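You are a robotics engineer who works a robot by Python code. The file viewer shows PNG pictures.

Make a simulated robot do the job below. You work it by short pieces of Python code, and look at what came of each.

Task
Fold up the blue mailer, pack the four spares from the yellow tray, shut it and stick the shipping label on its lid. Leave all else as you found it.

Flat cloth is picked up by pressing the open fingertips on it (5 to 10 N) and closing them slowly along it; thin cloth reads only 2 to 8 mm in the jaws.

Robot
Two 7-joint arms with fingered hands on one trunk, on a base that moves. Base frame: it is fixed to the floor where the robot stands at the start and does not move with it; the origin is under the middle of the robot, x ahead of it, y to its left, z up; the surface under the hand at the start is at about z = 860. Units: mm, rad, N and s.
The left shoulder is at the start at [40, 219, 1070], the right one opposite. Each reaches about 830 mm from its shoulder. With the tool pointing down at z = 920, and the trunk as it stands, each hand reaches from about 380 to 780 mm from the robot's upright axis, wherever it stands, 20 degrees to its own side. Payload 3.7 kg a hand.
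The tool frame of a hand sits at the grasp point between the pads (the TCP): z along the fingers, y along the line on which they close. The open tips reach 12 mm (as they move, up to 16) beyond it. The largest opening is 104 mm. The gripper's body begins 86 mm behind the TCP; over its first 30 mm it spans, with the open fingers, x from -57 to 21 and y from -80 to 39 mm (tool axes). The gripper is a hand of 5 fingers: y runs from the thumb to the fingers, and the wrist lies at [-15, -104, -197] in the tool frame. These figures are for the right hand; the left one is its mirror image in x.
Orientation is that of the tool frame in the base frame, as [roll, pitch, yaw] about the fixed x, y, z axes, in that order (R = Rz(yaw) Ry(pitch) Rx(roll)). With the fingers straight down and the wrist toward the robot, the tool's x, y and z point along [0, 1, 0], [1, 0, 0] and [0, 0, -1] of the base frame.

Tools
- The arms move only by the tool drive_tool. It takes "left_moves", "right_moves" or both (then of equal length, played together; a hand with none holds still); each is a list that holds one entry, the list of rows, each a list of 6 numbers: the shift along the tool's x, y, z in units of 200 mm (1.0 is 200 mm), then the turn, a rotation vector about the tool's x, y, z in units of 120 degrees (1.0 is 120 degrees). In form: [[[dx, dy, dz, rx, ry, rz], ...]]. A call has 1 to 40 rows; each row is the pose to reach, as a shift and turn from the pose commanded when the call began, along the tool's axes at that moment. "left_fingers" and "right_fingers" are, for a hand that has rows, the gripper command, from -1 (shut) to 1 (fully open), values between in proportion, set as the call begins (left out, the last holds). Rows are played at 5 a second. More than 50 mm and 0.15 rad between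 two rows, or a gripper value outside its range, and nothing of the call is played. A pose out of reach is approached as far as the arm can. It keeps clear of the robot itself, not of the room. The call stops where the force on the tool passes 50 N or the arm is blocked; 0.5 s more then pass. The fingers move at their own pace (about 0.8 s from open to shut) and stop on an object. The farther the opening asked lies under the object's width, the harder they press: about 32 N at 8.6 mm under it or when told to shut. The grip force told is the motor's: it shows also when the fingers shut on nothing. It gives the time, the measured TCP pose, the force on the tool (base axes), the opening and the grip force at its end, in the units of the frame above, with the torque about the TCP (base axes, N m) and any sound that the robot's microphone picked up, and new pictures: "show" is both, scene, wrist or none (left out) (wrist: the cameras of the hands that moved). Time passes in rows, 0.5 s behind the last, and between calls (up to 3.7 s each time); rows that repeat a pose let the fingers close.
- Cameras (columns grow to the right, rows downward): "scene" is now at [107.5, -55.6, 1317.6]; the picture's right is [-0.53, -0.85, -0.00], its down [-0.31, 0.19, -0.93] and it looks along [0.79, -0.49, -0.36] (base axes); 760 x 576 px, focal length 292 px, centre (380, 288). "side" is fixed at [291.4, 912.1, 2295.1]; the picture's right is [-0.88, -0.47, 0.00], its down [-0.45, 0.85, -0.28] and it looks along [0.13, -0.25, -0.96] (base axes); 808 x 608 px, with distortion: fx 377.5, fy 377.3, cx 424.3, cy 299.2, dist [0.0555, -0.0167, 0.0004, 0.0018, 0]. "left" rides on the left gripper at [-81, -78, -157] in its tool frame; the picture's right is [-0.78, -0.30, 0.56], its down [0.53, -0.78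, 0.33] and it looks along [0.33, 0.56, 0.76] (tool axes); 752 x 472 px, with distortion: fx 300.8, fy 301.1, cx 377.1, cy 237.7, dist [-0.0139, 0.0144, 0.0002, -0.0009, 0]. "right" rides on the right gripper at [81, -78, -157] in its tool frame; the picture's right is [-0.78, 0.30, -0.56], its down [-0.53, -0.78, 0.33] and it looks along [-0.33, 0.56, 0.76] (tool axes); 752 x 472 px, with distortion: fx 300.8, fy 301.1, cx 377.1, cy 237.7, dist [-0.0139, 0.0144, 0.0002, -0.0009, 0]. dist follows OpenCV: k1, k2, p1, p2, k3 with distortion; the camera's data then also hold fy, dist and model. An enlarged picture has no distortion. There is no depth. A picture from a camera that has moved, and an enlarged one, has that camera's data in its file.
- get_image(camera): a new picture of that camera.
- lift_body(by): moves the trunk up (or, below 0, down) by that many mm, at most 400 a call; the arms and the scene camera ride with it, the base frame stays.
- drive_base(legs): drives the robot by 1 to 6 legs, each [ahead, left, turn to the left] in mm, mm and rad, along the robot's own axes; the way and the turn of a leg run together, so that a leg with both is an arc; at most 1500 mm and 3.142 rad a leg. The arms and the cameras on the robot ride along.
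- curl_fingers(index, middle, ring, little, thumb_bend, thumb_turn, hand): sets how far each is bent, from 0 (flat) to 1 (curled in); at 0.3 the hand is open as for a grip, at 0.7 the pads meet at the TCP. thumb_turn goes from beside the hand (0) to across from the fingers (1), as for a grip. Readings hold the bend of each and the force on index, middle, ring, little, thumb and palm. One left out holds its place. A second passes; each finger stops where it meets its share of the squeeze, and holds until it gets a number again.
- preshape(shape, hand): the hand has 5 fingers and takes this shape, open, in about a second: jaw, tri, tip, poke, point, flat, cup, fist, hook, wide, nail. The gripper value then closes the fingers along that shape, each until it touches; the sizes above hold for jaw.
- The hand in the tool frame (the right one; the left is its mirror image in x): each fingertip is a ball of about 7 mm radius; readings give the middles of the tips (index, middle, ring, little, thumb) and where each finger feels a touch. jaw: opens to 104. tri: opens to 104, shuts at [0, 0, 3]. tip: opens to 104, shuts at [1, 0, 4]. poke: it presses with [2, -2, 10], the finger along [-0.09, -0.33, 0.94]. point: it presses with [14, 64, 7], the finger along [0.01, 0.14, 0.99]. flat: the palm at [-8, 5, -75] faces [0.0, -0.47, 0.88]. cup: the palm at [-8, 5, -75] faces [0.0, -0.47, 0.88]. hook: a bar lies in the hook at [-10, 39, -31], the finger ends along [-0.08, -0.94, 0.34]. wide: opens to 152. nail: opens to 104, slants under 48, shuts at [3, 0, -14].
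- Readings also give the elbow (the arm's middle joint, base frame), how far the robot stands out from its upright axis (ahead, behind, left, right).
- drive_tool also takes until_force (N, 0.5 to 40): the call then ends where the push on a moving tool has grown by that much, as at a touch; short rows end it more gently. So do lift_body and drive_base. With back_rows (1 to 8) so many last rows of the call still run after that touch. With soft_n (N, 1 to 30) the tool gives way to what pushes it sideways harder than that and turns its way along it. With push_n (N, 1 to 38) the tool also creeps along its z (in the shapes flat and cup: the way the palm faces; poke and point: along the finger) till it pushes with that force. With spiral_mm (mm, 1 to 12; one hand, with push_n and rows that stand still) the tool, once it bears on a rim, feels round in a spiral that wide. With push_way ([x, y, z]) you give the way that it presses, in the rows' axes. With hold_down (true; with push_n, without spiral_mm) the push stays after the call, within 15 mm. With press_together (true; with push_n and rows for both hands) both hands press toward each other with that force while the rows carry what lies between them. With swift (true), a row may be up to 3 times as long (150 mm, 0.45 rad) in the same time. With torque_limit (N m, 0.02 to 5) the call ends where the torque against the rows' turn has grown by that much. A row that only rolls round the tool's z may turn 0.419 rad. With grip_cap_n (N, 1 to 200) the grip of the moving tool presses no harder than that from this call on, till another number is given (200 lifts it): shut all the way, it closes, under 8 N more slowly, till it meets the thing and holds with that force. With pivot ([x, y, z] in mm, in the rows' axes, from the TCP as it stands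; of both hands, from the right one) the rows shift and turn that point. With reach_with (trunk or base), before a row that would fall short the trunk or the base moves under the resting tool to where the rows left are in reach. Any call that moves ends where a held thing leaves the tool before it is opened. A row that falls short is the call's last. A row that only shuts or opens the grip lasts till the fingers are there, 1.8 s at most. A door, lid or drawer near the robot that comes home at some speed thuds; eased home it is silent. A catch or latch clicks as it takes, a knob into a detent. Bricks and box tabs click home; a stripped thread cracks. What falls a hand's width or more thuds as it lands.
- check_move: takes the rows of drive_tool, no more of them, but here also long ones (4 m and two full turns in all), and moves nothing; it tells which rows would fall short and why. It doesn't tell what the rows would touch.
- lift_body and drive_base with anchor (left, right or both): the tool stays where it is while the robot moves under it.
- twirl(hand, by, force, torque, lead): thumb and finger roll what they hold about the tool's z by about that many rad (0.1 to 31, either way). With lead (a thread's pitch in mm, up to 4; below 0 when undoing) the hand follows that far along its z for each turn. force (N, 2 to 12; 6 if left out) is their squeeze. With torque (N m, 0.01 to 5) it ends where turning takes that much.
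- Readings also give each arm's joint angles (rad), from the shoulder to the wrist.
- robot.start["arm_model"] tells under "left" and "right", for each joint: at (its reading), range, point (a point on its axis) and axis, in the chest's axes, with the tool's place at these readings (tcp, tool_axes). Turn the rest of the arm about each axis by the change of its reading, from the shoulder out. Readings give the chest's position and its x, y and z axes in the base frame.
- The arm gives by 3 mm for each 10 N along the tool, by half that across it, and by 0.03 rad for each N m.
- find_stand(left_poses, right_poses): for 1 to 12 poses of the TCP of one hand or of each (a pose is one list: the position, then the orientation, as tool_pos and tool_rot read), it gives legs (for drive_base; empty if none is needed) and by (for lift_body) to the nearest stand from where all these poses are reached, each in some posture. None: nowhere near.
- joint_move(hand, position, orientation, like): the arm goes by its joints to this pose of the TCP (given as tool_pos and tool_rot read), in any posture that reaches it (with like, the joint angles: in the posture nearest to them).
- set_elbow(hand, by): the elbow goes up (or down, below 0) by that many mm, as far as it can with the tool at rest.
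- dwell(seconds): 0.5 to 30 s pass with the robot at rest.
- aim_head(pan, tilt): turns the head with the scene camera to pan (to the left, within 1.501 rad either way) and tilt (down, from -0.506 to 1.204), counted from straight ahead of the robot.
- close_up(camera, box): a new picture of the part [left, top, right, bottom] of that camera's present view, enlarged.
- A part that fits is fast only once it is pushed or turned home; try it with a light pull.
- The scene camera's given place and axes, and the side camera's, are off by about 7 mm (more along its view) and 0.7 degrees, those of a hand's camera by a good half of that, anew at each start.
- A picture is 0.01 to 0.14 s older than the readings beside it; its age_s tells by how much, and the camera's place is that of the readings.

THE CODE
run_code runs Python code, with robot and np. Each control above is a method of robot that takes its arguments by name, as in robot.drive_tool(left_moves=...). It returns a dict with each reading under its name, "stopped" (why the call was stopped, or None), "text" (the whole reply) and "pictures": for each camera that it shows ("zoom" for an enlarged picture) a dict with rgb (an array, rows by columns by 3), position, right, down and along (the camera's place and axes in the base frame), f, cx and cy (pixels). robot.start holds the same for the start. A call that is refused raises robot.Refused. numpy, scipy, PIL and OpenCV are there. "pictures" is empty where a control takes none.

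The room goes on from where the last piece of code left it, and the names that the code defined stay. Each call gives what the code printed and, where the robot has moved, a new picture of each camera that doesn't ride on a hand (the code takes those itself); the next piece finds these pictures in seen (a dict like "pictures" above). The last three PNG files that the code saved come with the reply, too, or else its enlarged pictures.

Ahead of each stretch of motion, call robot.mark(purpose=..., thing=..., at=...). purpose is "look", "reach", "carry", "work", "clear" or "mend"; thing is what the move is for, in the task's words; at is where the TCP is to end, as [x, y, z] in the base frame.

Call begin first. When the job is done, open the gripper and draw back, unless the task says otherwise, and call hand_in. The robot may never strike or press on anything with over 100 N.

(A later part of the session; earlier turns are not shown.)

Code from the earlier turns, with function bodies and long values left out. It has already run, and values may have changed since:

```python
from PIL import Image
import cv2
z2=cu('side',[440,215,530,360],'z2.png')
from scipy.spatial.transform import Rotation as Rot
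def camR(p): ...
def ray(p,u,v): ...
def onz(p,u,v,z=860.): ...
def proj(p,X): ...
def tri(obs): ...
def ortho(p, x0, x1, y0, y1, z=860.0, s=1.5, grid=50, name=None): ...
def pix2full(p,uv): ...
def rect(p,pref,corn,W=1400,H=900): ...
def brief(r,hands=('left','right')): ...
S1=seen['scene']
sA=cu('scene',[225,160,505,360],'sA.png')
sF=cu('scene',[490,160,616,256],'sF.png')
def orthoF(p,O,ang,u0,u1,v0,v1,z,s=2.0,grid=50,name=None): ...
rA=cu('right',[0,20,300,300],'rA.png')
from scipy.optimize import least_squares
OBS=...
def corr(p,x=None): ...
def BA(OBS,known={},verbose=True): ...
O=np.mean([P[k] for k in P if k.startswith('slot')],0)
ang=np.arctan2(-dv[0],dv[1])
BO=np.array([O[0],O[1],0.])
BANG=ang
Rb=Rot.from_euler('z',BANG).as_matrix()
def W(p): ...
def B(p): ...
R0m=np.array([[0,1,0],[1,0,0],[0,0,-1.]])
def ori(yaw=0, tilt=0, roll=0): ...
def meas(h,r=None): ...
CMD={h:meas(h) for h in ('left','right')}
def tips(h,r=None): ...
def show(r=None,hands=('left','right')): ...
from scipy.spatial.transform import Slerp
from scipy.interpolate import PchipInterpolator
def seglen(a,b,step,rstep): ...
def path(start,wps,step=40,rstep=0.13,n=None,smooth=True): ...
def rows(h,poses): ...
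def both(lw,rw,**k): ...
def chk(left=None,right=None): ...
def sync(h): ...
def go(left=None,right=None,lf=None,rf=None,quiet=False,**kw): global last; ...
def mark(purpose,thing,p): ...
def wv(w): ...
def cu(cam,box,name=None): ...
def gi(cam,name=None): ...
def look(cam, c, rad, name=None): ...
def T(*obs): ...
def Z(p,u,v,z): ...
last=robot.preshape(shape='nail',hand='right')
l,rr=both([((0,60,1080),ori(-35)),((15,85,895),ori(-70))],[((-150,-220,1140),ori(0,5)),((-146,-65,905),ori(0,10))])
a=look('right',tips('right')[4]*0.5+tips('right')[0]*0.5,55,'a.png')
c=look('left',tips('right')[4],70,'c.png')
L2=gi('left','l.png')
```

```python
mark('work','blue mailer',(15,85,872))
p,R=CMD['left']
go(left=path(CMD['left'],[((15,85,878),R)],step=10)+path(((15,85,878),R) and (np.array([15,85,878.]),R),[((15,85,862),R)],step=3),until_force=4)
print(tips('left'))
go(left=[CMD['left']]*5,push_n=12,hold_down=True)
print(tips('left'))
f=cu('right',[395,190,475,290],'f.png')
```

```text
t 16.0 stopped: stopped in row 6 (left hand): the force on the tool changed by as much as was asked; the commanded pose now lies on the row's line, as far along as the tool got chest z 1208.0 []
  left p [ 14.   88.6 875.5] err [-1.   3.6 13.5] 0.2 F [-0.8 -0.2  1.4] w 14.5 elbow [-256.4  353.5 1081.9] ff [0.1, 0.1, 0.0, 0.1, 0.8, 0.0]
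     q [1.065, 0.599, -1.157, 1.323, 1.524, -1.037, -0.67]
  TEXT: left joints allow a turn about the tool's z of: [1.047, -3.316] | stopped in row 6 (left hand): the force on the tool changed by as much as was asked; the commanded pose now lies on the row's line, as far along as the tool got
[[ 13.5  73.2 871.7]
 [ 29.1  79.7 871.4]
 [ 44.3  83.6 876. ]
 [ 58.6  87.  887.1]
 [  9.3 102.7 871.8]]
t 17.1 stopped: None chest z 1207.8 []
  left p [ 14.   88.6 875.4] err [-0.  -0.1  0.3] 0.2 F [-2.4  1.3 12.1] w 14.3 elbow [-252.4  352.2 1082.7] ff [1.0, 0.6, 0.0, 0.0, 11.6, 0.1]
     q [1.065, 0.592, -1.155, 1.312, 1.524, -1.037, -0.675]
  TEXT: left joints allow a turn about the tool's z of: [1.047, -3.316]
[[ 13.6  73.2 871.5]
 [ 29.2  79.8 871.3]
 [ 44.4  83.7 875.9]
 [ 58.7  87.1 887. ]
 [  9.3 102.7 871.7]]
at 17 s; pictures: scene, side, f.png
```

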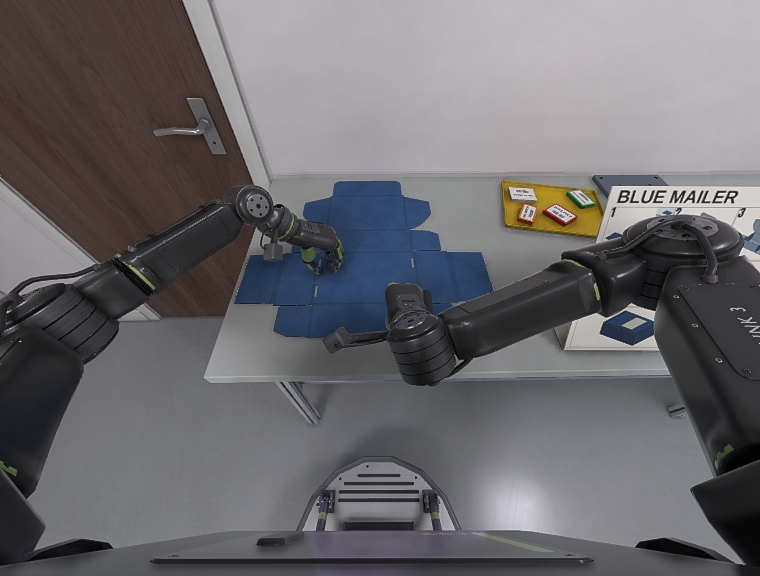

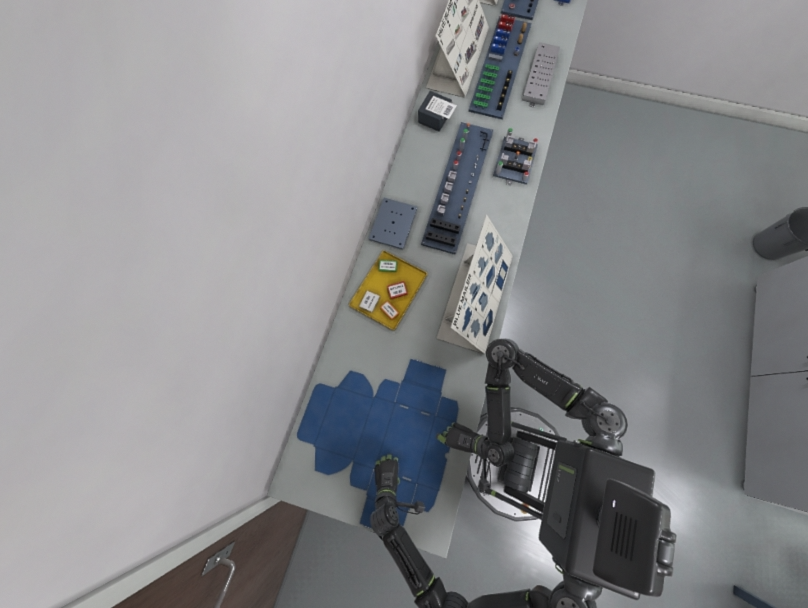

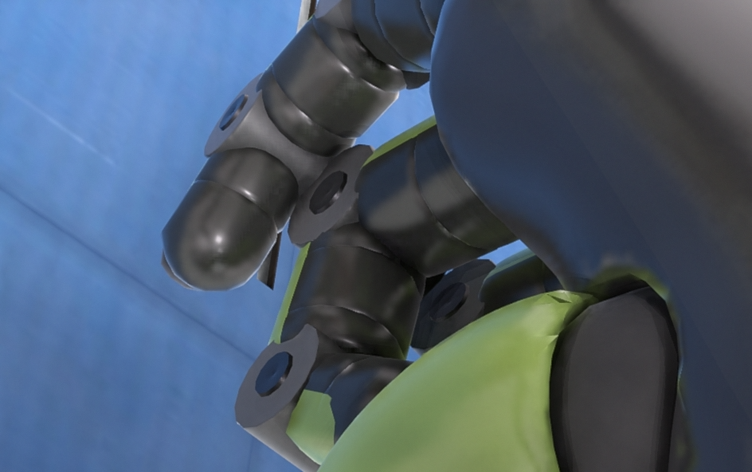

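```python
OBS['notchR']=[(a,97,243),(c,502,262),(sA,393,498)]
def tcp_for(h,k,pt,R,off=None):
    t=np.array(last[h+'_fingertips'][k]) if off is None else np.array(off,float)
    return np.array(pt,float)-R@t
Rn=ori(0,7)
mark('reach','blue mailer front wall',tcp_for('right',4,(-168,-65,868),Rn))
p1=tcp_for('right',4,(-169,-65,878),Rn); p2=tcp_for('right',4,(-169,-65,862),Rn)
go(right=path(CMD['right'],[(p1,Rn)],step=12)+path((p1,Rn),[(p2,Rn)],step=2),until_force=2.5)
print(tips('right'))
a=look('right',tips('right')[4]+[12,0,0],35,'a.png')
L2=gi('left','l.png')
```

```text
t 20.5 stopped: stopped in row 11 (right hand): the force on the tool changed by as much as was asked; the commanded pose now lies on the row's line, as far along as the tool got chest z 1207.7 []
  right p [-138.5  -63.3  857.8] err [-0.2  2.7  6.6] 0.2 F [-0.4 -0.5  3.6] w 42.4 elbow [-221.6 -356.1 1125.5] ff [0.1, 0.0, 0.0, 0.0, 2.8, 0.0]
     q [1.312, 0.405, -1.943, 2.112, -2.782, 1.538, -1.227]
  TEXT: right joints allow a turn about the tool's z of: [5.411, -1.396] | stopped in row 11 (right hand): the force on the tool changed by as much as was asked; the commanded pose now lies on the row's line, as far along as the tool got
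[[-112.8  -62.2  874.6]
 [-148.6  -71.8  903.5]
 [-152.7  -88.   911.5]
 [-154.8  -98.9  918.2]
 [-169.2  -62.2  868.6]]
at 20 s; pictures: scene, side, a.png, l.png
```

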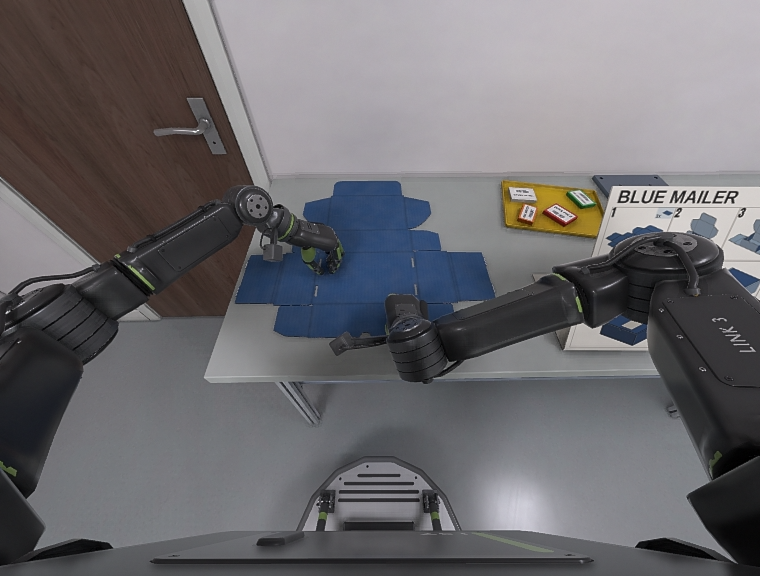

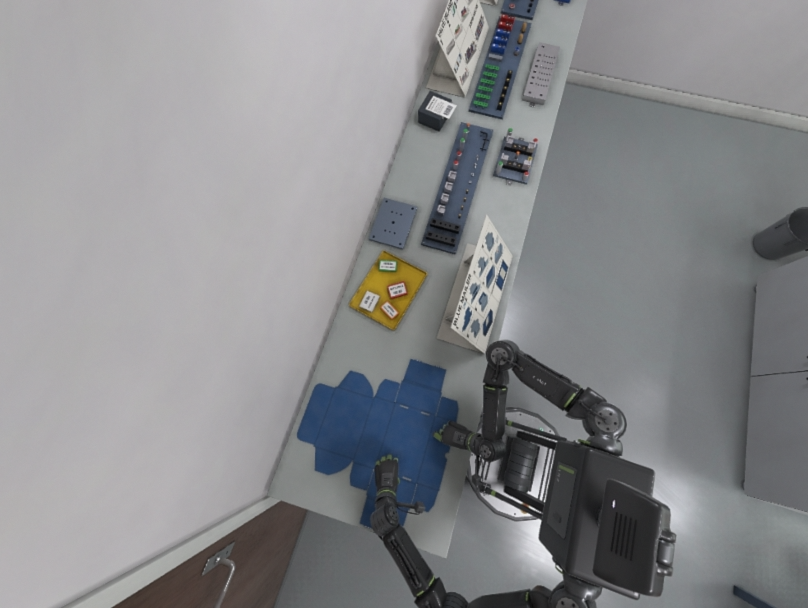

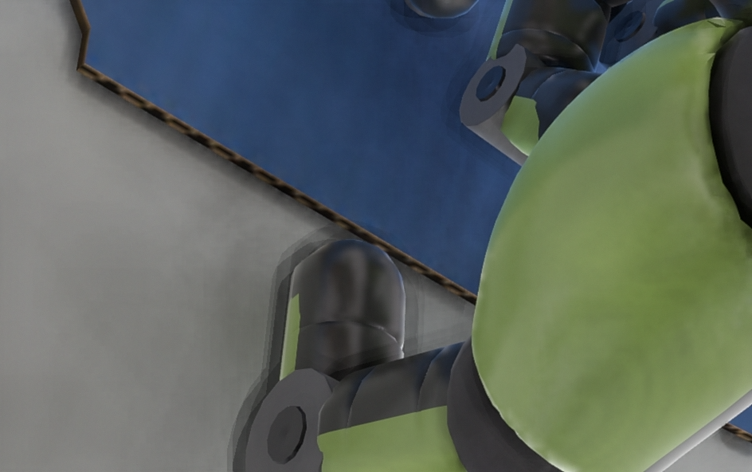

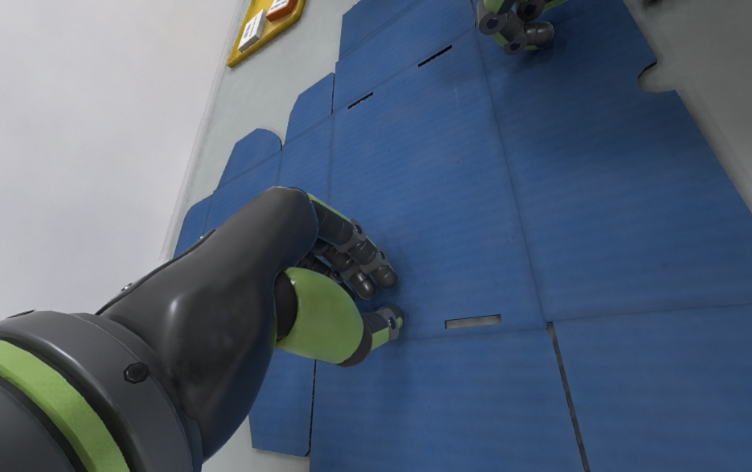

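```python
d=cu('left',[465,0,590,78],'d.png')
d2=cu('left',[590,0,715,78],'d2.png')
```

```text
at 20 s; pictures: d.png, d2.png
```

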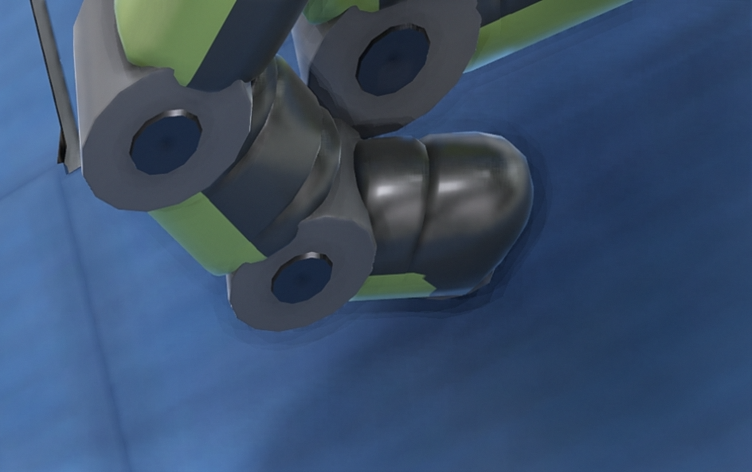

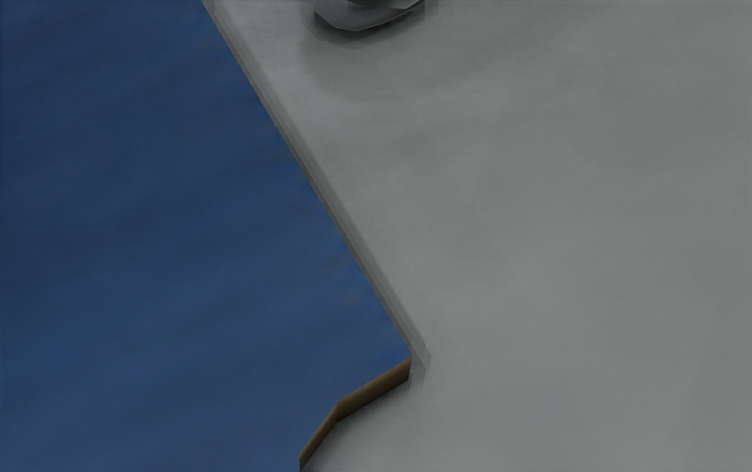

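```python
mark('work','blue mailer front wall',CMD['right'][0]+[14,0,0])
p,R=CMD['right']
go(right=path(CMD['right'],[(p+[14,0,0],R)],step=2),until_force=6)
print(tips('right')[[0,4]]); show(hands=['left'])
a=look('right',tips('right')[4]+[12,0,0],35,'a.png')
d2=cu('left',[590,0,715,78],'d2.png')
```

```text
t 21.2 stopped: stopped in row 2 (left hand): the held thing left the tool; the commanded pose is now the measured one chest z 1207.8 []
  right p [-137.9  -63.8  856.8] err [-13.5  -0.6   0.1] 0.4 F [ 0.1  0.1 -0.5] w 42.3 elbow [-221.6 -356.1 1125.5] ff [0.1, 0.0, 0.0, 0.0, 0.0, 0.0]
     q [1.312, 0.405, -1.943, 2.117, -2.784, 1.541, -1.225]
  TEXT: right joints allow a turn about the tool's z of: [5.411, -1.396] | stopped in row 2 (left hand): the held thing left the tool; the commanded pose is now the measured one
[[-112.3  -62.8  873.8]
 [-168.8  -60.9  867.2]]
t 21.2 stopped: stopped in row 2 (left hand): the held thing left the tool; the commanded pose is now the measured one chest z 1207.8 []
  left p [ 15.3  86.6 873.9] err [ 0.9 -1.8  2.1] 0.5 F [ 0.2  0.8 12.8] w 12.6 elbow [-252.1  352.7 1080.3] ff [6.1, 1.3, 0.0, 0.1, 6.2, 0.1]
     q [1.059, 0.592, -1.152, 1.312, 1.525, -1.028, -0.681]
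  TEXT: right joints allow a turn about the tool's z of: [5.411, -1.396] | stopped in row 2 (left hand): the held thing left the tool; the commanded pose is now the measured one
at 21 s; pictures: scene, side, a.png, d2.png
```

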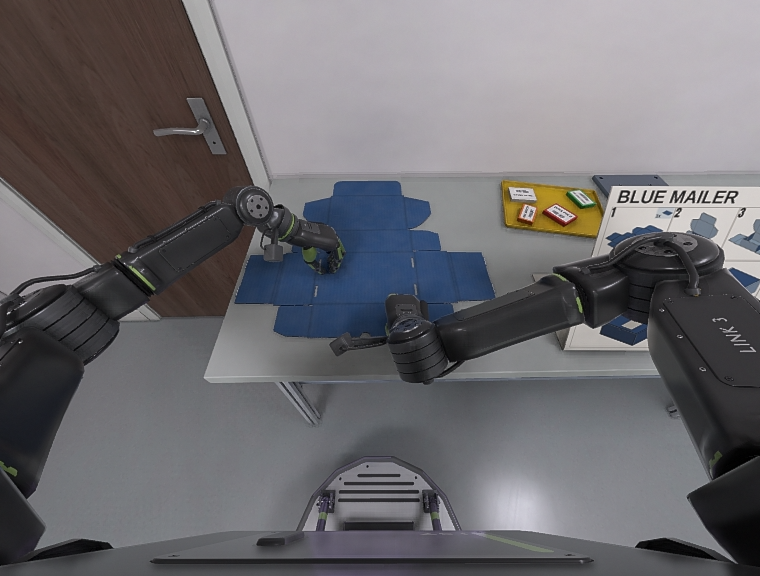

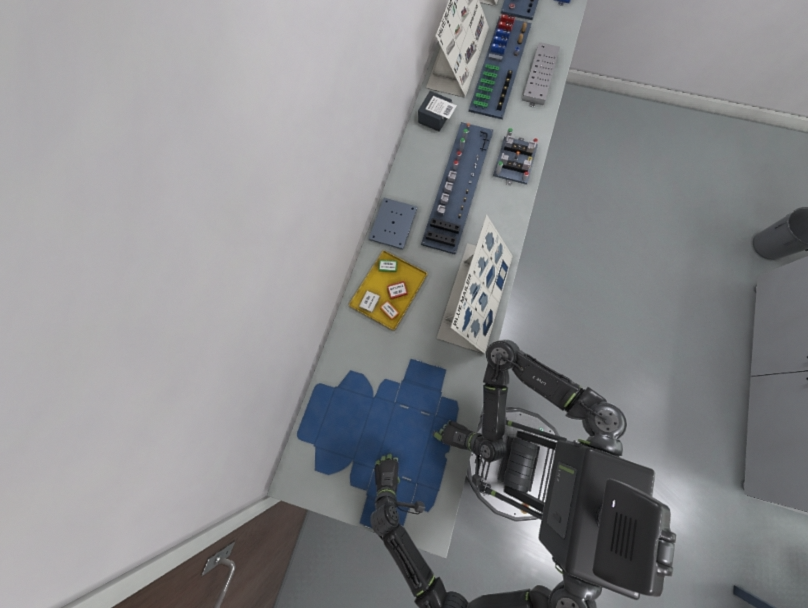

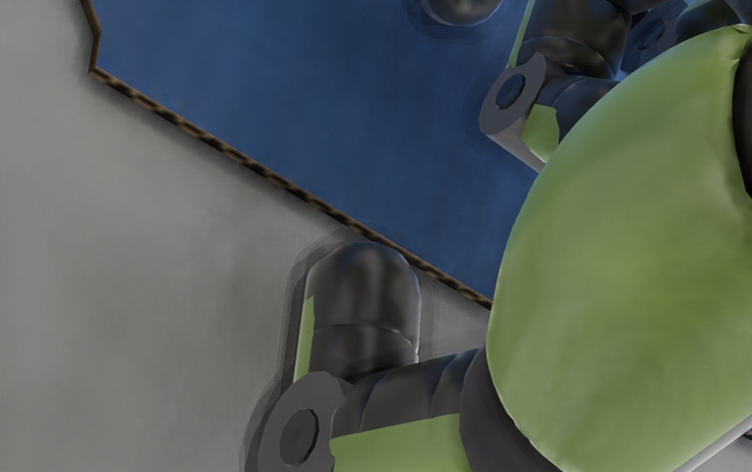

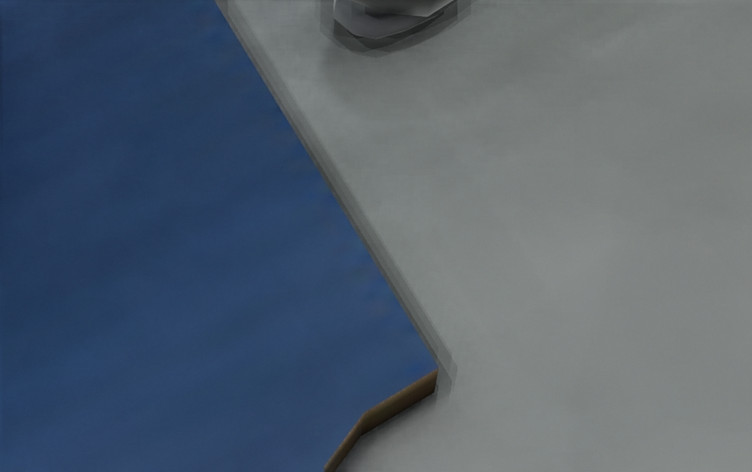

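```python
p,R=CMD['right']
dn=[float(x) for x in R.T@np.array([0,0,-1.])]
try:
    go(right=[(p,R)]*2+path(CMD['right'],[(p+[14,0,0],R)],step=2),until_force=7,push_n=2.5,push_way=dn)
except robot.Refused as ex: print('refused',ex)
print(tips('right')[[0,4]]); show(hands=['left'])
a=look('right',tips('right')[4]+[12,0,0],35,'a.png')
d2=cu('left',[560,0,715,98],'d2.png')
```

```text
t 23.5 stopped: None chest z 1207.7 []
  right p [-125.6  -62.2  857.5] err [-1.6  1.6  0.7] 0.4 F [-4.2 -1.5  2.3] w 42.2 elbow [-217.1 -357.1 1129. ] ff [0.0, 0.0, 0.1, 0.1, 5.1, 0.0]
     q [1.325, 0.408, -1.934, 2.079, -2.765, 1.499, -1.25]
  TEXT: right joints allow a turn about the tool's z of: [5.585, -1.396]
[[ -99.8  -61.1  874.3]
 [-157.7  -60.7  867.6]]
t 23.5 stopped: None chest z 1207.7 []
  left p [ 15.1  87.8 875.4] err [ 0.7 -0.5  3.6] 0.2 F [ 0.3  1.  11.7] w 16.5 elbow [-250.5  350.1 1081.5] ff [0.2, 0.0, 0.1, 0.1, 12.1, 0.1]
     q [1.063, 0.59, -1.155, 1.309, 1.52, -1.035, -0.677]
  TEXT: right joints allow a turn about the tool's z of: [5.585, -1.396]
at 24 s; pictures: scene, side, a.png, d2.png
```

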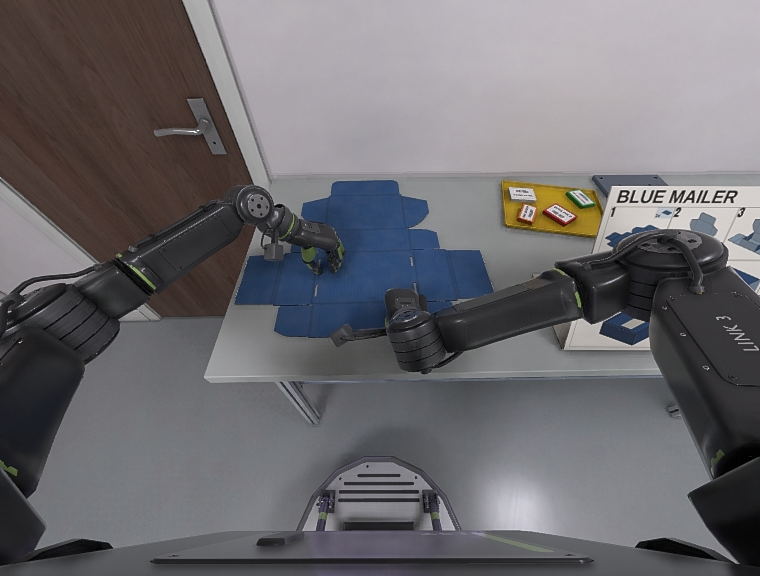

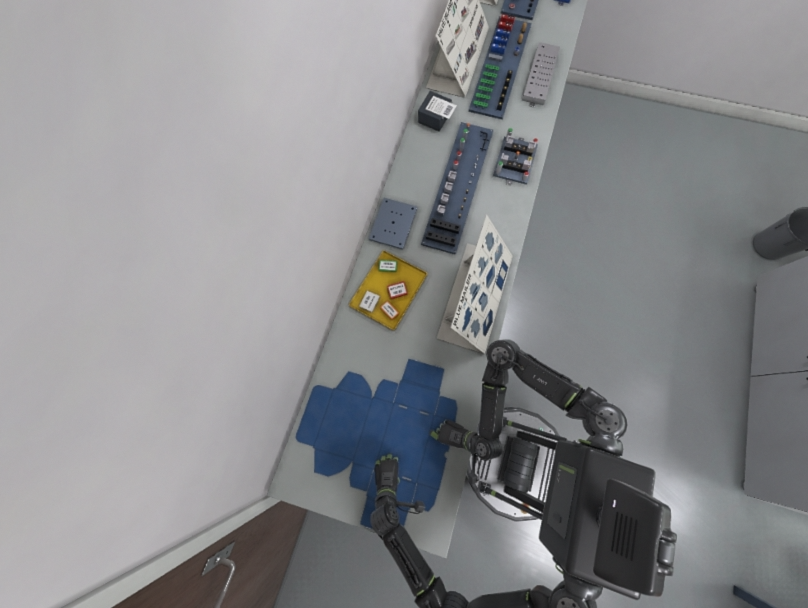

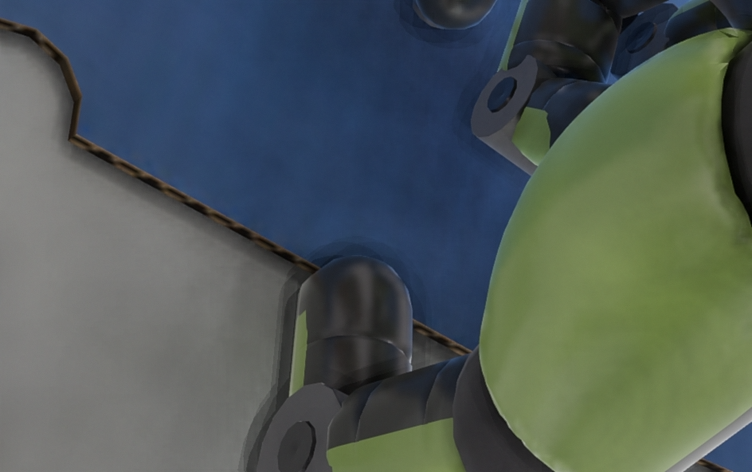

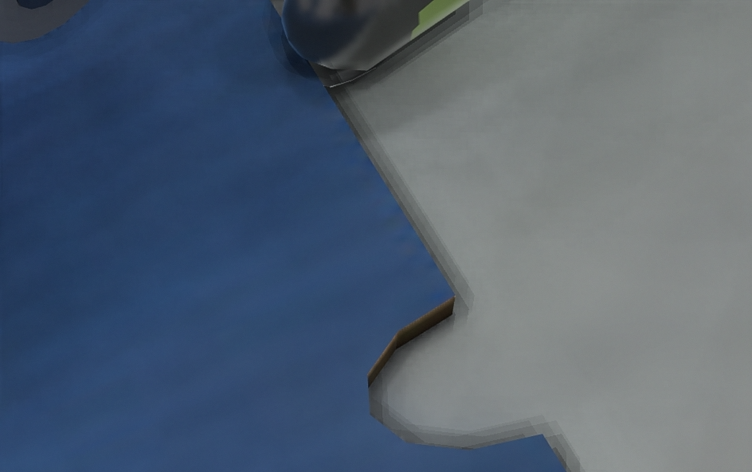

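```python
p,R=CMD['right']
ps=[(p+[0.8,0,1.5],R),(p+[1.6,0,3.5],R),(p+[2.4,0,6],R),(p+[3.2,0,9],R),(p+[4.2,0,12],R),(p+[5.2,0,15],R)]
go(right=ps)
print(tips('right')[[0,4]]); show(hands=['left'])
a=look('right',tips('right')[4]+[12,0,0],35,'a.png')
d2=cu('left',[560,0,752,120],'d2.png')
```

```text
t 25.2 stopped: None chest z 1208.3 []
  right p [-118.7  -62.4  869.8] err [ 0.9 -0.4 -1.9] 0.3 F [-0.6  0.2  1. ] w 42.0 elbow [-220.5 -357.4 1138. ] ff [0.0, 0.0, 0.0, 0.0, 0.1, 0.1]
     q [1.353, 0.414, -1.911, 2.089, -2.731, 1.504, -1.267]
  TEXT: right joints allow a turn about the tool's z of: [5.585, -1.396]
[[ -93.1  -61.4  886.7]
 [-149.3  -61.3  880.4]]
t 25.2 stopped: None chest z 1208.3 []
  left p [ 16.   87.1 874.9] err [ 1.6 -1.2  3.1] 0.3 F [ 0.8  1.3 11.2] w 16.3 elbow [-252.2  355.2 1083.5] ff [2.1, 0.0, 0.0, 0.0, 9.0, 0.1]
     q [1.063, 0.595, -1.155, 1.318, 1.518, -1.035, -0.674]
  TEXT: right joints allow a turn about the tool's z of: [5.585, -1.396]
at 25 s; pictures: scene, side, a.png, d2.png
```

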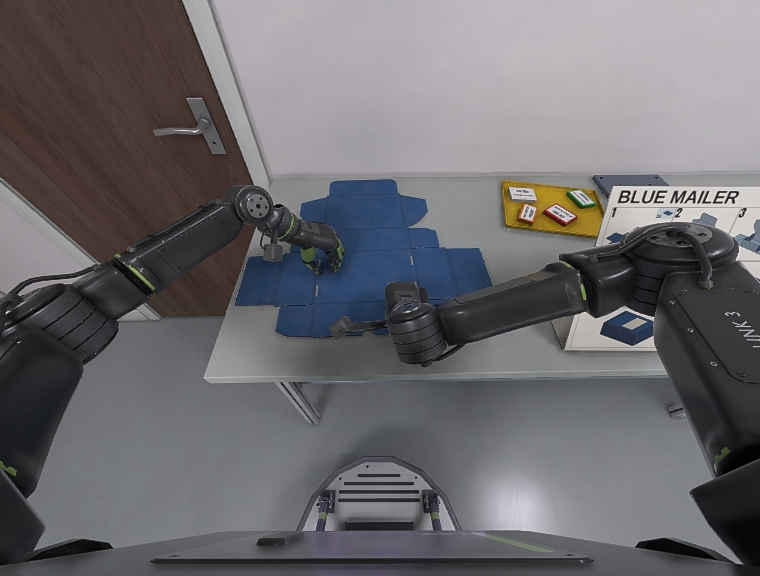

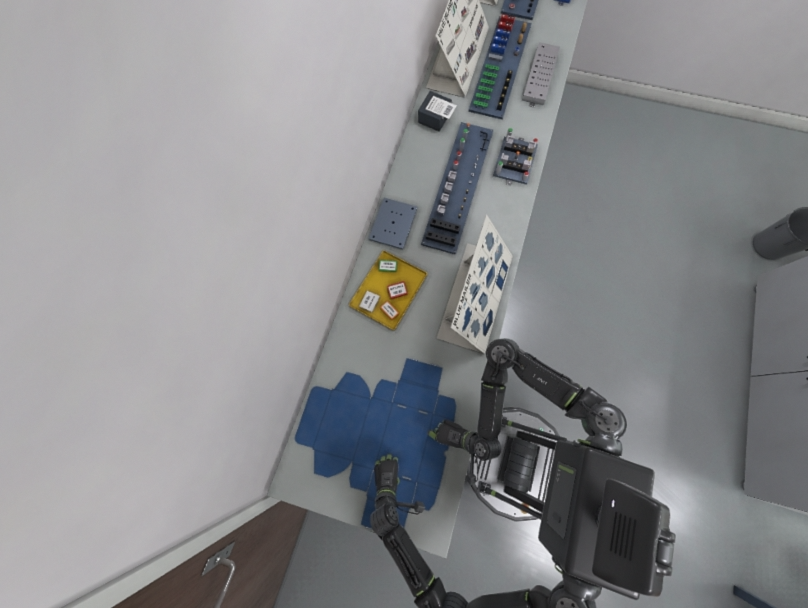

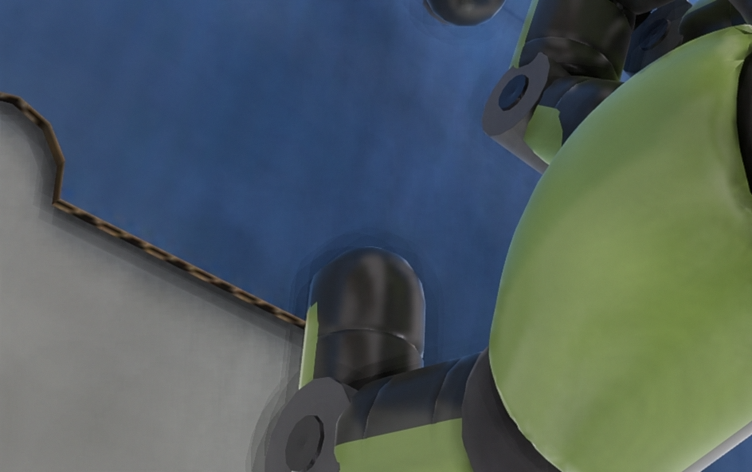

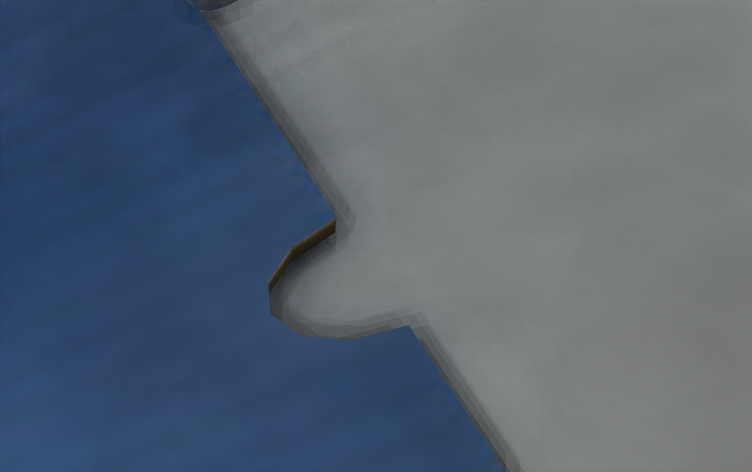

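```python
ZT=860.; ZB=862.8
def Hm(R=np.eye(3),t=(0,0,0)):
    M=np.eye(4); M[:3,:3]=R; M[:3,3]=t; return M
def Rz(a): return Rot.from_euler('z',a,degrees=True).as_matrix()
def Ry(a): return Rot.from_euler('y',a,degrees=True).as_matrix()
def Rx(a): return Rot.from_euler('x',a,degrees=True).as_matrix()
def hinge(x,y,dirn,a): return Hm(Rz(dirn)@Ry(-a),(x,y,0))
BOX=dict(u=0.,v=0.,th=0.,front=0,back=0,lid=0,tuck=0,dL=0,dR=0,eFL=0,eFR=0,eBL=0,eBR=0,sL=0,sR=0,r1L=0,r2L=0,r1R=0,r2R=0)
def panels(b=None):
    b=b or BOX
    M0=Hm(Rz(b['th']),(b['u'],b['v'],ZB-1.4)); P={}
    P['base']=(M0,[(-77.5,-118),(77.5,-118),(77.5,118),(-77.5,118)])
    for w,x,d,hh in (('front',-77.5,180,79),('back',77.5,0,80)):
        M=M0@hinge(x,0,d,b[w]); P[w]=(M,[(0,-115.5),(hh,-115.5),(hh,115.5),(0,115.5)])
        for sd in 'LR':
            sg=(1 if sd=='L' else -1)*(1 if w=='back' else -1); k='e'+w[0].upper()+sd
            P[k]=(M@hinge(0,sg*115.5,sg*90,b[k]),[(t,-sg*s) for t,s in [(0,3),(71.5,3),(71.5,61.5),(48,73),(0,76)]])
    M=P['back'][0]@hinge(80,0,0,b['lid']); P['lid']=(M,[(0,-107.4),(150.5,-107.4),(150.5,107.4),(0,107.4)])
    P['tuck']=(M@hinge(150.5,0,0,b['tuck']),[(0,-102),(55,-102),(69,-96),(75,-82),(75,82),(69,96),(55,102),(0,102)])
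    for sd,sg in (('L',1),('R',-1)):
        P['d'+sd]=(M@hinge(0,sg*107.4,sg*90,b['d'+sd]),[(t,-sg*s) for t,s in [(0,2),(20,6),(38,18),(55,39),(71,66),(71,117.5),(0,144)]])
        Ms=M0@hinge(0,sg*118,sg*90,b['s'+sd]); P['s'+sd]=(Ms,[(0,-77.5),(81.5,-77.5),(81.5,77.5),(0,77.5)])
        Mr=Ms@hinge(81.5,0,0,b['r1'+sd]); P['r1'+sd]=(Mr,[(0,-74),(6.5,-74),(6.5,74),(0,74)])
        P['r2'+sd]=(Mr@hinge(6.5,0,0,b['r2'+sd]),[(0,-73.5),(78.3,-70.4),(78.3,70.4),(0,73.5)])
    return P
def pp(name,x,y,z=0,b=None):
    return (panels(b)[name][0]@np.array([x,y,z,1.]))[:3]
def bx(u,v,z,b=None):
    b=b or BOX; return np.array([b['u'],b['v'],ZB])+Rz(b['th'])@np.array([u,v,z],float)
def tobox(p,b=None):
    b=b or BOX; return (np.array(p,float)-np.array([b['u'],b['v'],ZB]))@Rz(b['th'])
def bo(yaw=0,tilt=0,roll=0): return Rz(BOX['th'])@ori(yaw,tilt,roll)
def overlay(p,name,b=None,extra=[]):
    im=np.ascontiguousarray(p['rgb'].copy()); q=corr(p)
    def line(A,Bq,col):
        uv=proj(q,[W(A+(Bq-A)*t) for t in np.linspace(0,1,8)])
        for i in range(7):
            if np.abs(uv[i:i+2]).max()<3000: cv2.line(im,tuple((uv[i]*8).astype(int)),tuple((uv[i+1]*8).astype(int)),col,1,cv2.LINE_AA,3)
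    for k,(M,poly) in panels(b).items():
        X=[(M@np.array([x,y,1.4,1]))[:3] for x,y in poly]
        for i in range(len(X)): line(X[i],X[(i+1)%len(X)],(255,230,0))
    for X in extra:
        uv=proj(q,W(X))[0]; cv2.drawMarker(im,(int(round(uv[0])),int(round(uv[1]))),(255,0,0),cv2.MARKER_CROSS,9,1)
    Image.fromarray(im).save(name)
def fit(keys,obs,b=None,apply=True):
    # obs: (picture,u,v,panel,x,y[,z])
    b0=dict(b or BOX)
    def f(x):
        bb=dict(b0); bb.update(zip(keys,x)); Pn=panels(bb); res=[]
        for o in obs:
            X=(Pn[o[3]][0]@np.array([o[4],o[5],o[6] if len(o)>6 else 1.4,1]))[:3]
            oo,d=ray(corr(o[0]),o[1],o[2]); e=W(X)-oo; res+=list(e-d*(e@d))
        return np.array(res)
    s=least_squares(f,[b0[k] for k in keys])
    print({k:round(float(x),1) for k,x in zip(keys,s.x)},'res mm',np.linalg.norm(s.fun.reshape(-1,3),axis=1))
    if apply: BOX.update(zip(keys,[float(x) for x in s.x]))
s1=cu('scene',[225,160,505,360],'s1.png')
s2=cu('side',[280,340,480,560],'s2.png')
print('leg foot',Z(S1,318,423,0),'leg top',Z(S1,290,384,400), 'other',Z(S1,670,415,0))
s3=cu('scene',[230,350,400,470],'s3.png')
```

```text
leg foot [-130.7  246.     0. ] leg top [-89.8 275.8 400. ] other [ -129.9 -1326.2     0. ]
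at 25 s; pictures: s1.png, s2.png, s3.png
```

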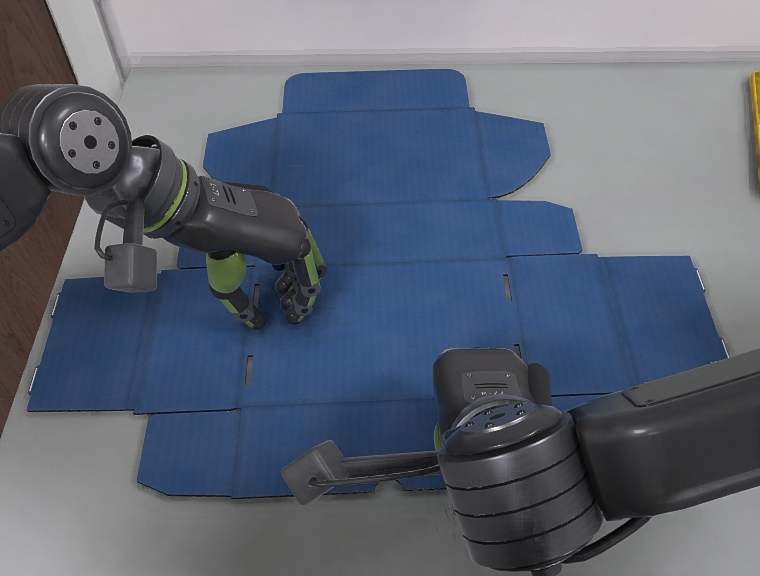

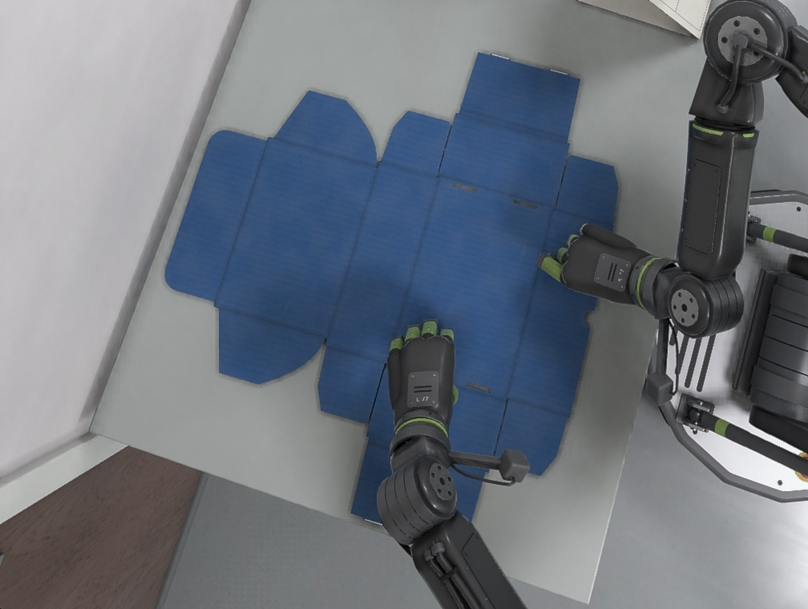

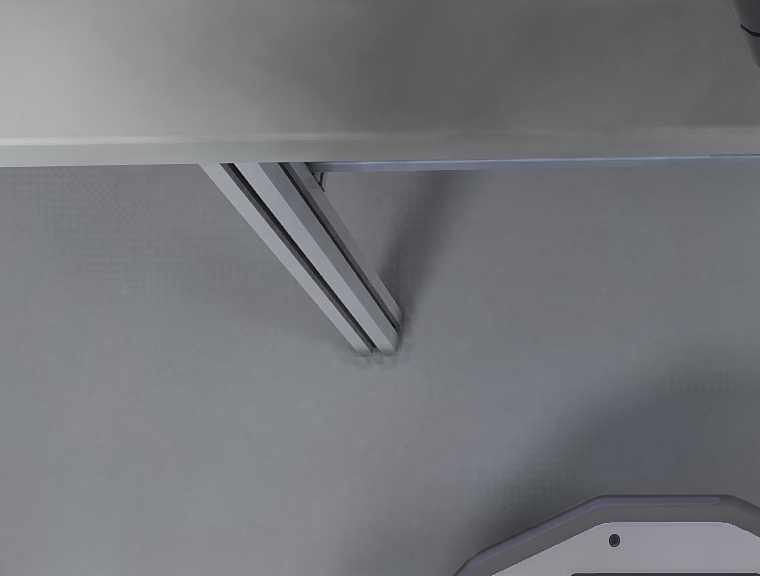

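```python
fit(['u','v','th'],[(s1,28,409,'r2L',78.3,70.4),(s1,63,279,'r2L',78.3,-70.4),(s1,690,256,'r2R',78.3,70.4),(s1,545,123,'dR',71,117.5),(s1,208,133,'dL',71,-117.5),(s1,137,481,'eFL',71.5,61.5)])
fit(['u','v','th'],[(s2,478,53,'r2R',78.3,70.4),(s2,579,80,'r2R',78.3,-70.4),(s2,309,91,'dR',71,117.5),(s2,220,373,'dL',71,-117.5),(s2,352,513,'r2L',78.3,-70.4)],apply=False)
overlay(s1,'o1.png')
print('table corner',Z(s2,589,602,860),'left edge',Z(s2,400,537,860),Z(s2,200,471,860),'front edge',Z(s2,639,400,860),Z(s2,738,5,860))
print('table by scene',Z(s1,1,428,860),Z(s1,100,145,860),Z(s3,10,137,860),Z(s3,750,127,860))
```

```text
{'u': 5.7, 'v': 0.5, 'th': 1.7} res mm [0.9 2.3 0.8 1.4 1.  0.6]
{'u': 4.6, 'v': -0.1, 'th': 2.1} res mm [0.4 1.5 0.9 0.7 0.6]
table corner [-233.3  293.8  860. ] left edge [  1.2 294.3 860. ] [256.4 297.6 860. ] front edge [-232.7   67.1  860. ] [-232.9 -445.2  860. ]
table by scene [-87.8 300.1 860. ] [261.6 299.7 860. ] [-229.5  245.7  860. ] [-231.4  -60.8  860. ]
at 25 s; pictures: o1.png
```

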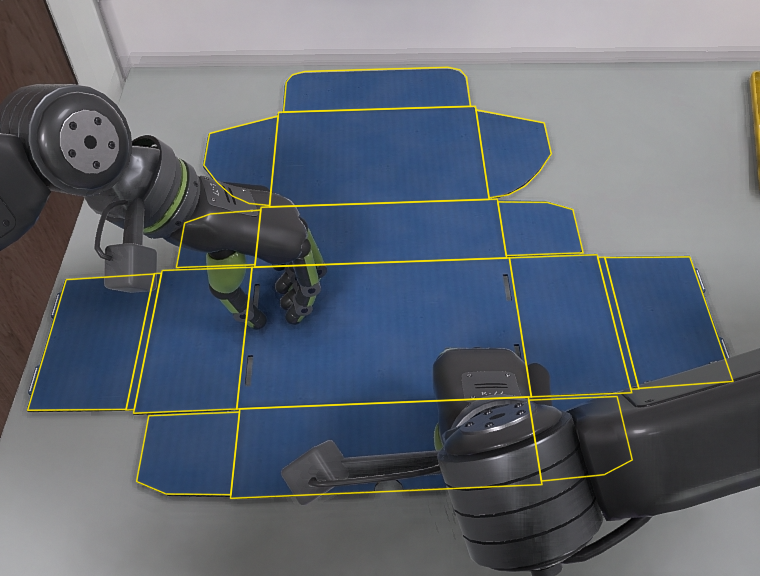

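```python
AM=robot.start['arm_model']
def fk(h,q):
    m=AM[h]; Rr=np.eye(3); t=np.zeros(3); pts=[];axs=[]
    for i in range(7):
        a=np.array(m['axis'][i]); a=a/np.linalg.norm(a); c=np.array(m['point'][i])
        pts.append(Rr@c+t); axs.append(Rr@a)
        Ri=Rot.from_rotvec(a*(q[i]-m['at'][i])).as_matrix()
        t=Rr@(c-Ri@c)+t; Rr=Rr@Ri
    TA=Rot.from_matrix(np.array(m['tool_axes']).T).as_matrix()
    return Rr@np.array(m['tcp'])+t, Rr@TA, np.array(pts), np.array(axs)
def stand_now():
    x,y,hd=last['robot x, y, heading']; p=B([x,y,0]); return (p[0],p[1],np.degrees(hd-BANG),last['chest position'][2])
def ik(h,p,R,q0,st,it=60):
    Rc=Rz(st[2]); pc=Rc.T@(np.array(p)-[st[0],st[1],st[3]]); Rt=Rc.T@R
    q=np.array(q0,float); lo,hi=np.array(AM[h]['range']).T
    for _ in range(it):
        pe,Re,pts,axs=fk(h,q); e=np.r_[(pc-pe)/300,Rot.from_matrix(Rt@Re.T).as_rotvec()]
        if np.linalg.norm(e)<1e-3: break
        J=np.r_[np.cross(axs,pe-pts).T/300,axs.T]
        w=np.clip(np.minimum(q-lo,hi-q)/0.35,0.03,1)
        dq=(w[:,None]*J.T)@np.linalg.solve(J@(w[:,None]*J.T)+1e-4*np.eye(6),e)
        q=np.clip(q+dq*min(1,0.25/np.abs(dq).max()),lo+0.02,hi-0.02)
    pe,Re,pts,axs=fk(h,q)
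    Wp=pts@Rc.T+[st[0],st[1],st[3]]
    return q,np.linalg.norm(pc-pe),np.degrees(Rot.from_matrix(Rt@Re.T).magnitude()),Wp
def sim(h,wps,st=None,q0=None,start=None,label=''):
    st=st or stand_now(); q=np.array(q0 if q0 is not None else last[h+'_joint angles']); cur=start or CMD[h]
    lo,hi=np.array(AM[h]['range']).T
    for w in wps:
        worst=0
        for p,R in path(cur,[w],step=60,rstep=0.25):
            q,ep,er,Wp=ik(h,p,R,q,st); worst=max(worst,ep+er*3)
        cur=(np.array(w[0],float),w[1])
        mg=np.minimum(q-lo,hi-q)
        print(label,h,cur[0],'q',np.round(q,2).tolist(),'margin %.2f j%d'%(mg.min(),mg.argmin()+1),'worst %.0f'%worst,'elbow',Wp[3],'wrist',Wp[5])
    return q
print(stand_now())
for h in ('left','right'):
    st=stand_now(); pe,Re,pts,axs=fk(h,last[h+'_joint angles']); print(Rz(st[2])@pe+[st[0],st[1],st[3]],meas(h)[0], Re.T@(pts[5]-pe), np.linalg.norm(pts[3]-pts[1]),np.linalg.norm(pts[5]-pts[3]))
FT=np.array([-14,106,-22.])  # guess: left index tip when flat
def at(tip,R,off): return (np.array(tip,float)-R@np.array(off),R)
bb=dict(BOX); bb.update(u=0,v=0,th=0)
for st in [(-430,110,0,1150),(-450,120,-15,1150),(-470,60,0,1100)]:
    print('stand',st)
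    wps=[at((60,230,1000),ori(-80,10),FT),at((145,200,850),ori(-90,28),FT),at((145,105,850),ori(-90,28),FT),at((117,105,915),ori(-90,28),FT),at((52,105,924),ori(-90,2),FT)]
    sim('left',wps,st)
    sim('right',[((-60,-80,1000),ori(40,10)),((-15,-60,874),ori(70,10))],st)
```

```text
(np.float64(-541.4208737747646), np.float64(-20.396102965215785), np.float64(-1.2966453770366513), 1208.3)
[ 14.1  89.2 877.9] [ 16.   87.1 874.9] [  15.  -104.4 -197.2] 317.7902965336441 293.54756715992784
[-120.5  -61.3  874.1] [-118.7  -62.4  869.8] [ -15.  -104.4 -197.3] 317.7618853339932 293.4326243720149
stand (-430, 110, 0, 1150)
 left [ 56.3 331.5 959.9] q [1.11, 0.98, -0.95, 1.57, 1.96, -1.28, -0.94] margin 0.73 j6 worst 0 elbow [-215.7  585.  1076.5] wrist [  47.3  469.1 1136.1]
 left [159.  283.3 780.8] q [1.07, 0.34, -0.91, 0.3, 2.1, -1.51, -1.89] margin 0.27 j4 worst 22 elbow [-118.1  420.4 1015.6] wrist [154.6 462.9 915.5]
 left [159.  188.3 780.8] q [1.09, 0.16, -0.91, 0.25, 2.07, -1.4, -1.86] margin 0.21 j4 worst 13 elbow [-106.4  366.8 1014.9] wrist [167.1 372.4 908.5]
 left [131.  188.3 845.8] q [0.99, 0.42, -0.92, 0.89, 2.06, -1.27, -1.49] margin 0.74 j6 worst 0 elbow [-136.9  446.1  999.2] wrist [146.  373.1 970.9]
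 left [ 66.  210.2 898.3] q [1.18, 0.64, -1.15, 1.49, 1.75, -1.25, -0.86] margin 0.76 j6 worst 0 elbow [-144.   506.5 1056.4] wrist [  81.   321.4 1091.8]
 right [ -60.  -80. 1000.] q [2.03, 1.41, -1.95, 2.44, -1.79, 0.8, -2.69] margin 0.07 j4 worst 130 elbow [-327.  -417.6 1175.3] wrist [-155.4 -179.5 1176.1]
 right [-15. -60. 874.] q [0.62, 0.98, -0.68, 1.95, -1.57, 1.05, -2.98] margin 0.02 j7 worst 159 elbow [-271.3 -364.9 1009. ] wrist [ -38.9 -191.9 1055.4]
stand (-450, 120, -15, 1150)
 left [ 56.3 331.5 959.9] q [0.96, 1.39, -0.92, 1.72, 2.13, -1.12, -0.98] margin 0.73 j5 worst 0 elbow [-212.2  605.2 1118.6] wrist [  47.3  469.  1136.1]
 left [159.  283.3 780.8] q [0.94, 0.68, -0.94, 0.5, 2.32, -1.44, -1.87] margin 0.46 j4 worst 0 elbow [-100.7  448.  1007.5] wrist [174.  468.1 905.9]
 left [159.  188.3 780.8] q [0.91, 0.61, -0.97, 0.71, 2.28, -1.22, -1.72] margin 0.58 j5 worst 0 elbow [-99.9 430.  994.9] wrist [174.  373.1 906. ]
 left [131.  188.3 845.8] q [0.89, 0.82, -0.97, 1.14, 2.28, -1.09, -1.48] margin 0.58 j5 worst 0 elbow [-120.3  488.5 1015. ] wrist [146.  373.1 971. ]
 left [ 66.  210.2 898.3] q [1.17, 1.02, -1.21, 1.66, 1.84, -1.1, -0.82] margin 0.85 j4 worst 0 elbow [-124.1  531.3 1086.2] wrist [  81.   321.4 1091.8]
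 right [ -60.  -80. 1000.] q [2.06, 0.94, -2.06, 2.15, -1.61, 0.54, -2.83] margin 0.17 j7 worst 0 elbow [-356.6 -383.9 1238.2] wrist [-155.4 -179.5 1176.1]
 right [-15. -60. 874.] q [0.91, 0.58, -0.89, 1.59, -1.57, 1.2, -2.98] margin 0.02 j7 worst 194 elbow [-293.8 -313.5  994.2] wrist [ -33.9 -192.6 1056.7]
stand (-470, 60, 0, 1100)
 left [ 56.3 331.5 959.9] q [1.26, 0.9, -0.91, 1.26, 1.98, -1.51, -1.05] margin 0.50 j6 worst 0 elbow [-228.1  519.1 1047.6] wrist [  47.3  469.  1136.1]
 left [159.  283.3 780.8] q [1.16, 0.4, -0.81, 0.3, 2.0, -1.62, -1.82] margin 0.27 j4 worst 53 elbow [-152.2  389.9  995.5] wrist [126.2 453.9 927.8]
 left [159.  188.3 780.8] q [1.16, 0.25, -0.79, 0.3, 1.96, -1.5, -1.77] margin 0.27 j4 worst 41 elbow [-141.2  344.9  988.4] wrist [142.6 367.2 916.8]
 left [131.  188.3 845.8] q [1.17, 0.34, -0.78, 0.53, 1.96, -1.51, -1.58] margin 0.50 j6 worst 11 elbow [-146.7  373.   993.9] wrist [145.9 373.  971. ]
 left [ 66.  210.2 898.3] q [1.22, 0.6, -0.96, 1.27, 1.74, -1.49, -0.99] margin 0.52 j6 worst 0 elbow [-173.7  446.8 1017.1] wrist [  81.   321.4 1091.8]
 right [ -60.  -80. 1000.] q [1.93, 1.15, -1.68, 2.3, -1.73, 0.91, -2.56] margin 0.22 j4 worst 42 elbow [-292.  -438.2 1152.1] wrist [-155.5 -179.6 1176.2]
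 right [-15. -60. 874.] q [0.96, 0.88, -0.93, 1.88, -1.57, 1.06, -2.98] margin 0.02 j7 worst 125 elbow [-248.3 -391.1  988.3] wrist [ -42.8 -192.1 1053.8]
at 25 s; pictures: none, as the robot has not moved
```

```python
BOX.update(u=5.2,v=0.3,th=1.9)
THn=np.array([1.0,-29.1,-14.5])
mark('reach','blue mailer',(8,42,874))
Rl=ori(-70,-2)
lw=[((14,84,886),ori(-70,-1)),((8,50,884),Rl),((8,42,877),Rl)]
rw=[at((-165,-62,888),ori(0,12),THn),at((-184,-66,886),ori(0,28),THn)]
l,rr=both(lw,rw,step=12,rstep=0.07)
chk(l,rr)
go(l,rr,lf=wv(66))
go(left=[CMD['left']]*5,push_n=6,hold_down=True)
print(tips('left'))
```

```text
every row is in reach
left fingertips at the last pose, as now bent (base frame): [[302.0, 1078.0, 870.0], [317.0, 1087.0, 870.0], [331.0, 1094.0, 874.0], [345.0, 1100.0, 885.0], [292.0, 1105.0, 872.0]]
right fingertips at the last pose, as now bent (base frame): [[186.0, 958.0, 912.0], [145.0, 939.0, 926.0], [142.0, 922.0, 932.0], [139.0, 911.0, 937.0], [136.0, 948.0, 886.0]]
t 27.7 stopped: None chest z 1208.0 []
  left p [  7.1  40.8 874.6] err [-0.9 -1.2 -2.4] 0.7 F [-0.4  0.9  5.5] w 64.8 elbow [-234.9  331.1 1082.6] ff [0.0, 4.8, 0.1, 0.0, 0.1, 0.0]
     q [1.089, 0.51, -1.204, 1.335, 1.445, -1.026, -0.541]
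  right p [-150.1  -68.4  885.5] err [ 1.4 -1.4 -1.4] 0.3 F [-0.1 -0.4 -0.3] w 42.0 elbow [-186.5 -238.9 1216.9] ff [0.1, 0.0, 0.0, 0.0, 0.0, 0.0]
     q [1.639, 0.005, -2.468, 2.236, -2.843, 1.808, -0.548]
  TEXT: left joints allow a turn about the tool's z of: [1.047, -3.142] | right joints allow a turn about the tool's z of: [5.236, 0.0]
t 28.8 stopped: None chest z 1208.0 []
  left p [  6.5  41.1 875.7] err [-1.5 -0.9 -1.3] 0.9 F [-1.6  0.2  7.3] w 64.4 elbow [-234.9  331.1 1082.6] ff [0.0, 6.5, 0.0, 0.1, 0.0, 0.0]
     q [1.089, 0.508, -1.203, 1.333, 1.445, -1.025, -0.545]
  TEXT: left joints allow a turn about the tool's z of: [1.047, -3.142]
[[ 14.2   0.9 870.8]
 [ 29.6   8.2 871.1]
 [ 46.3  11.9 874.7]
 [ 59.9  17.2 887.5]
 [ -7.5  80.  873.5]]
at 29 s; pictures: scene, side
```

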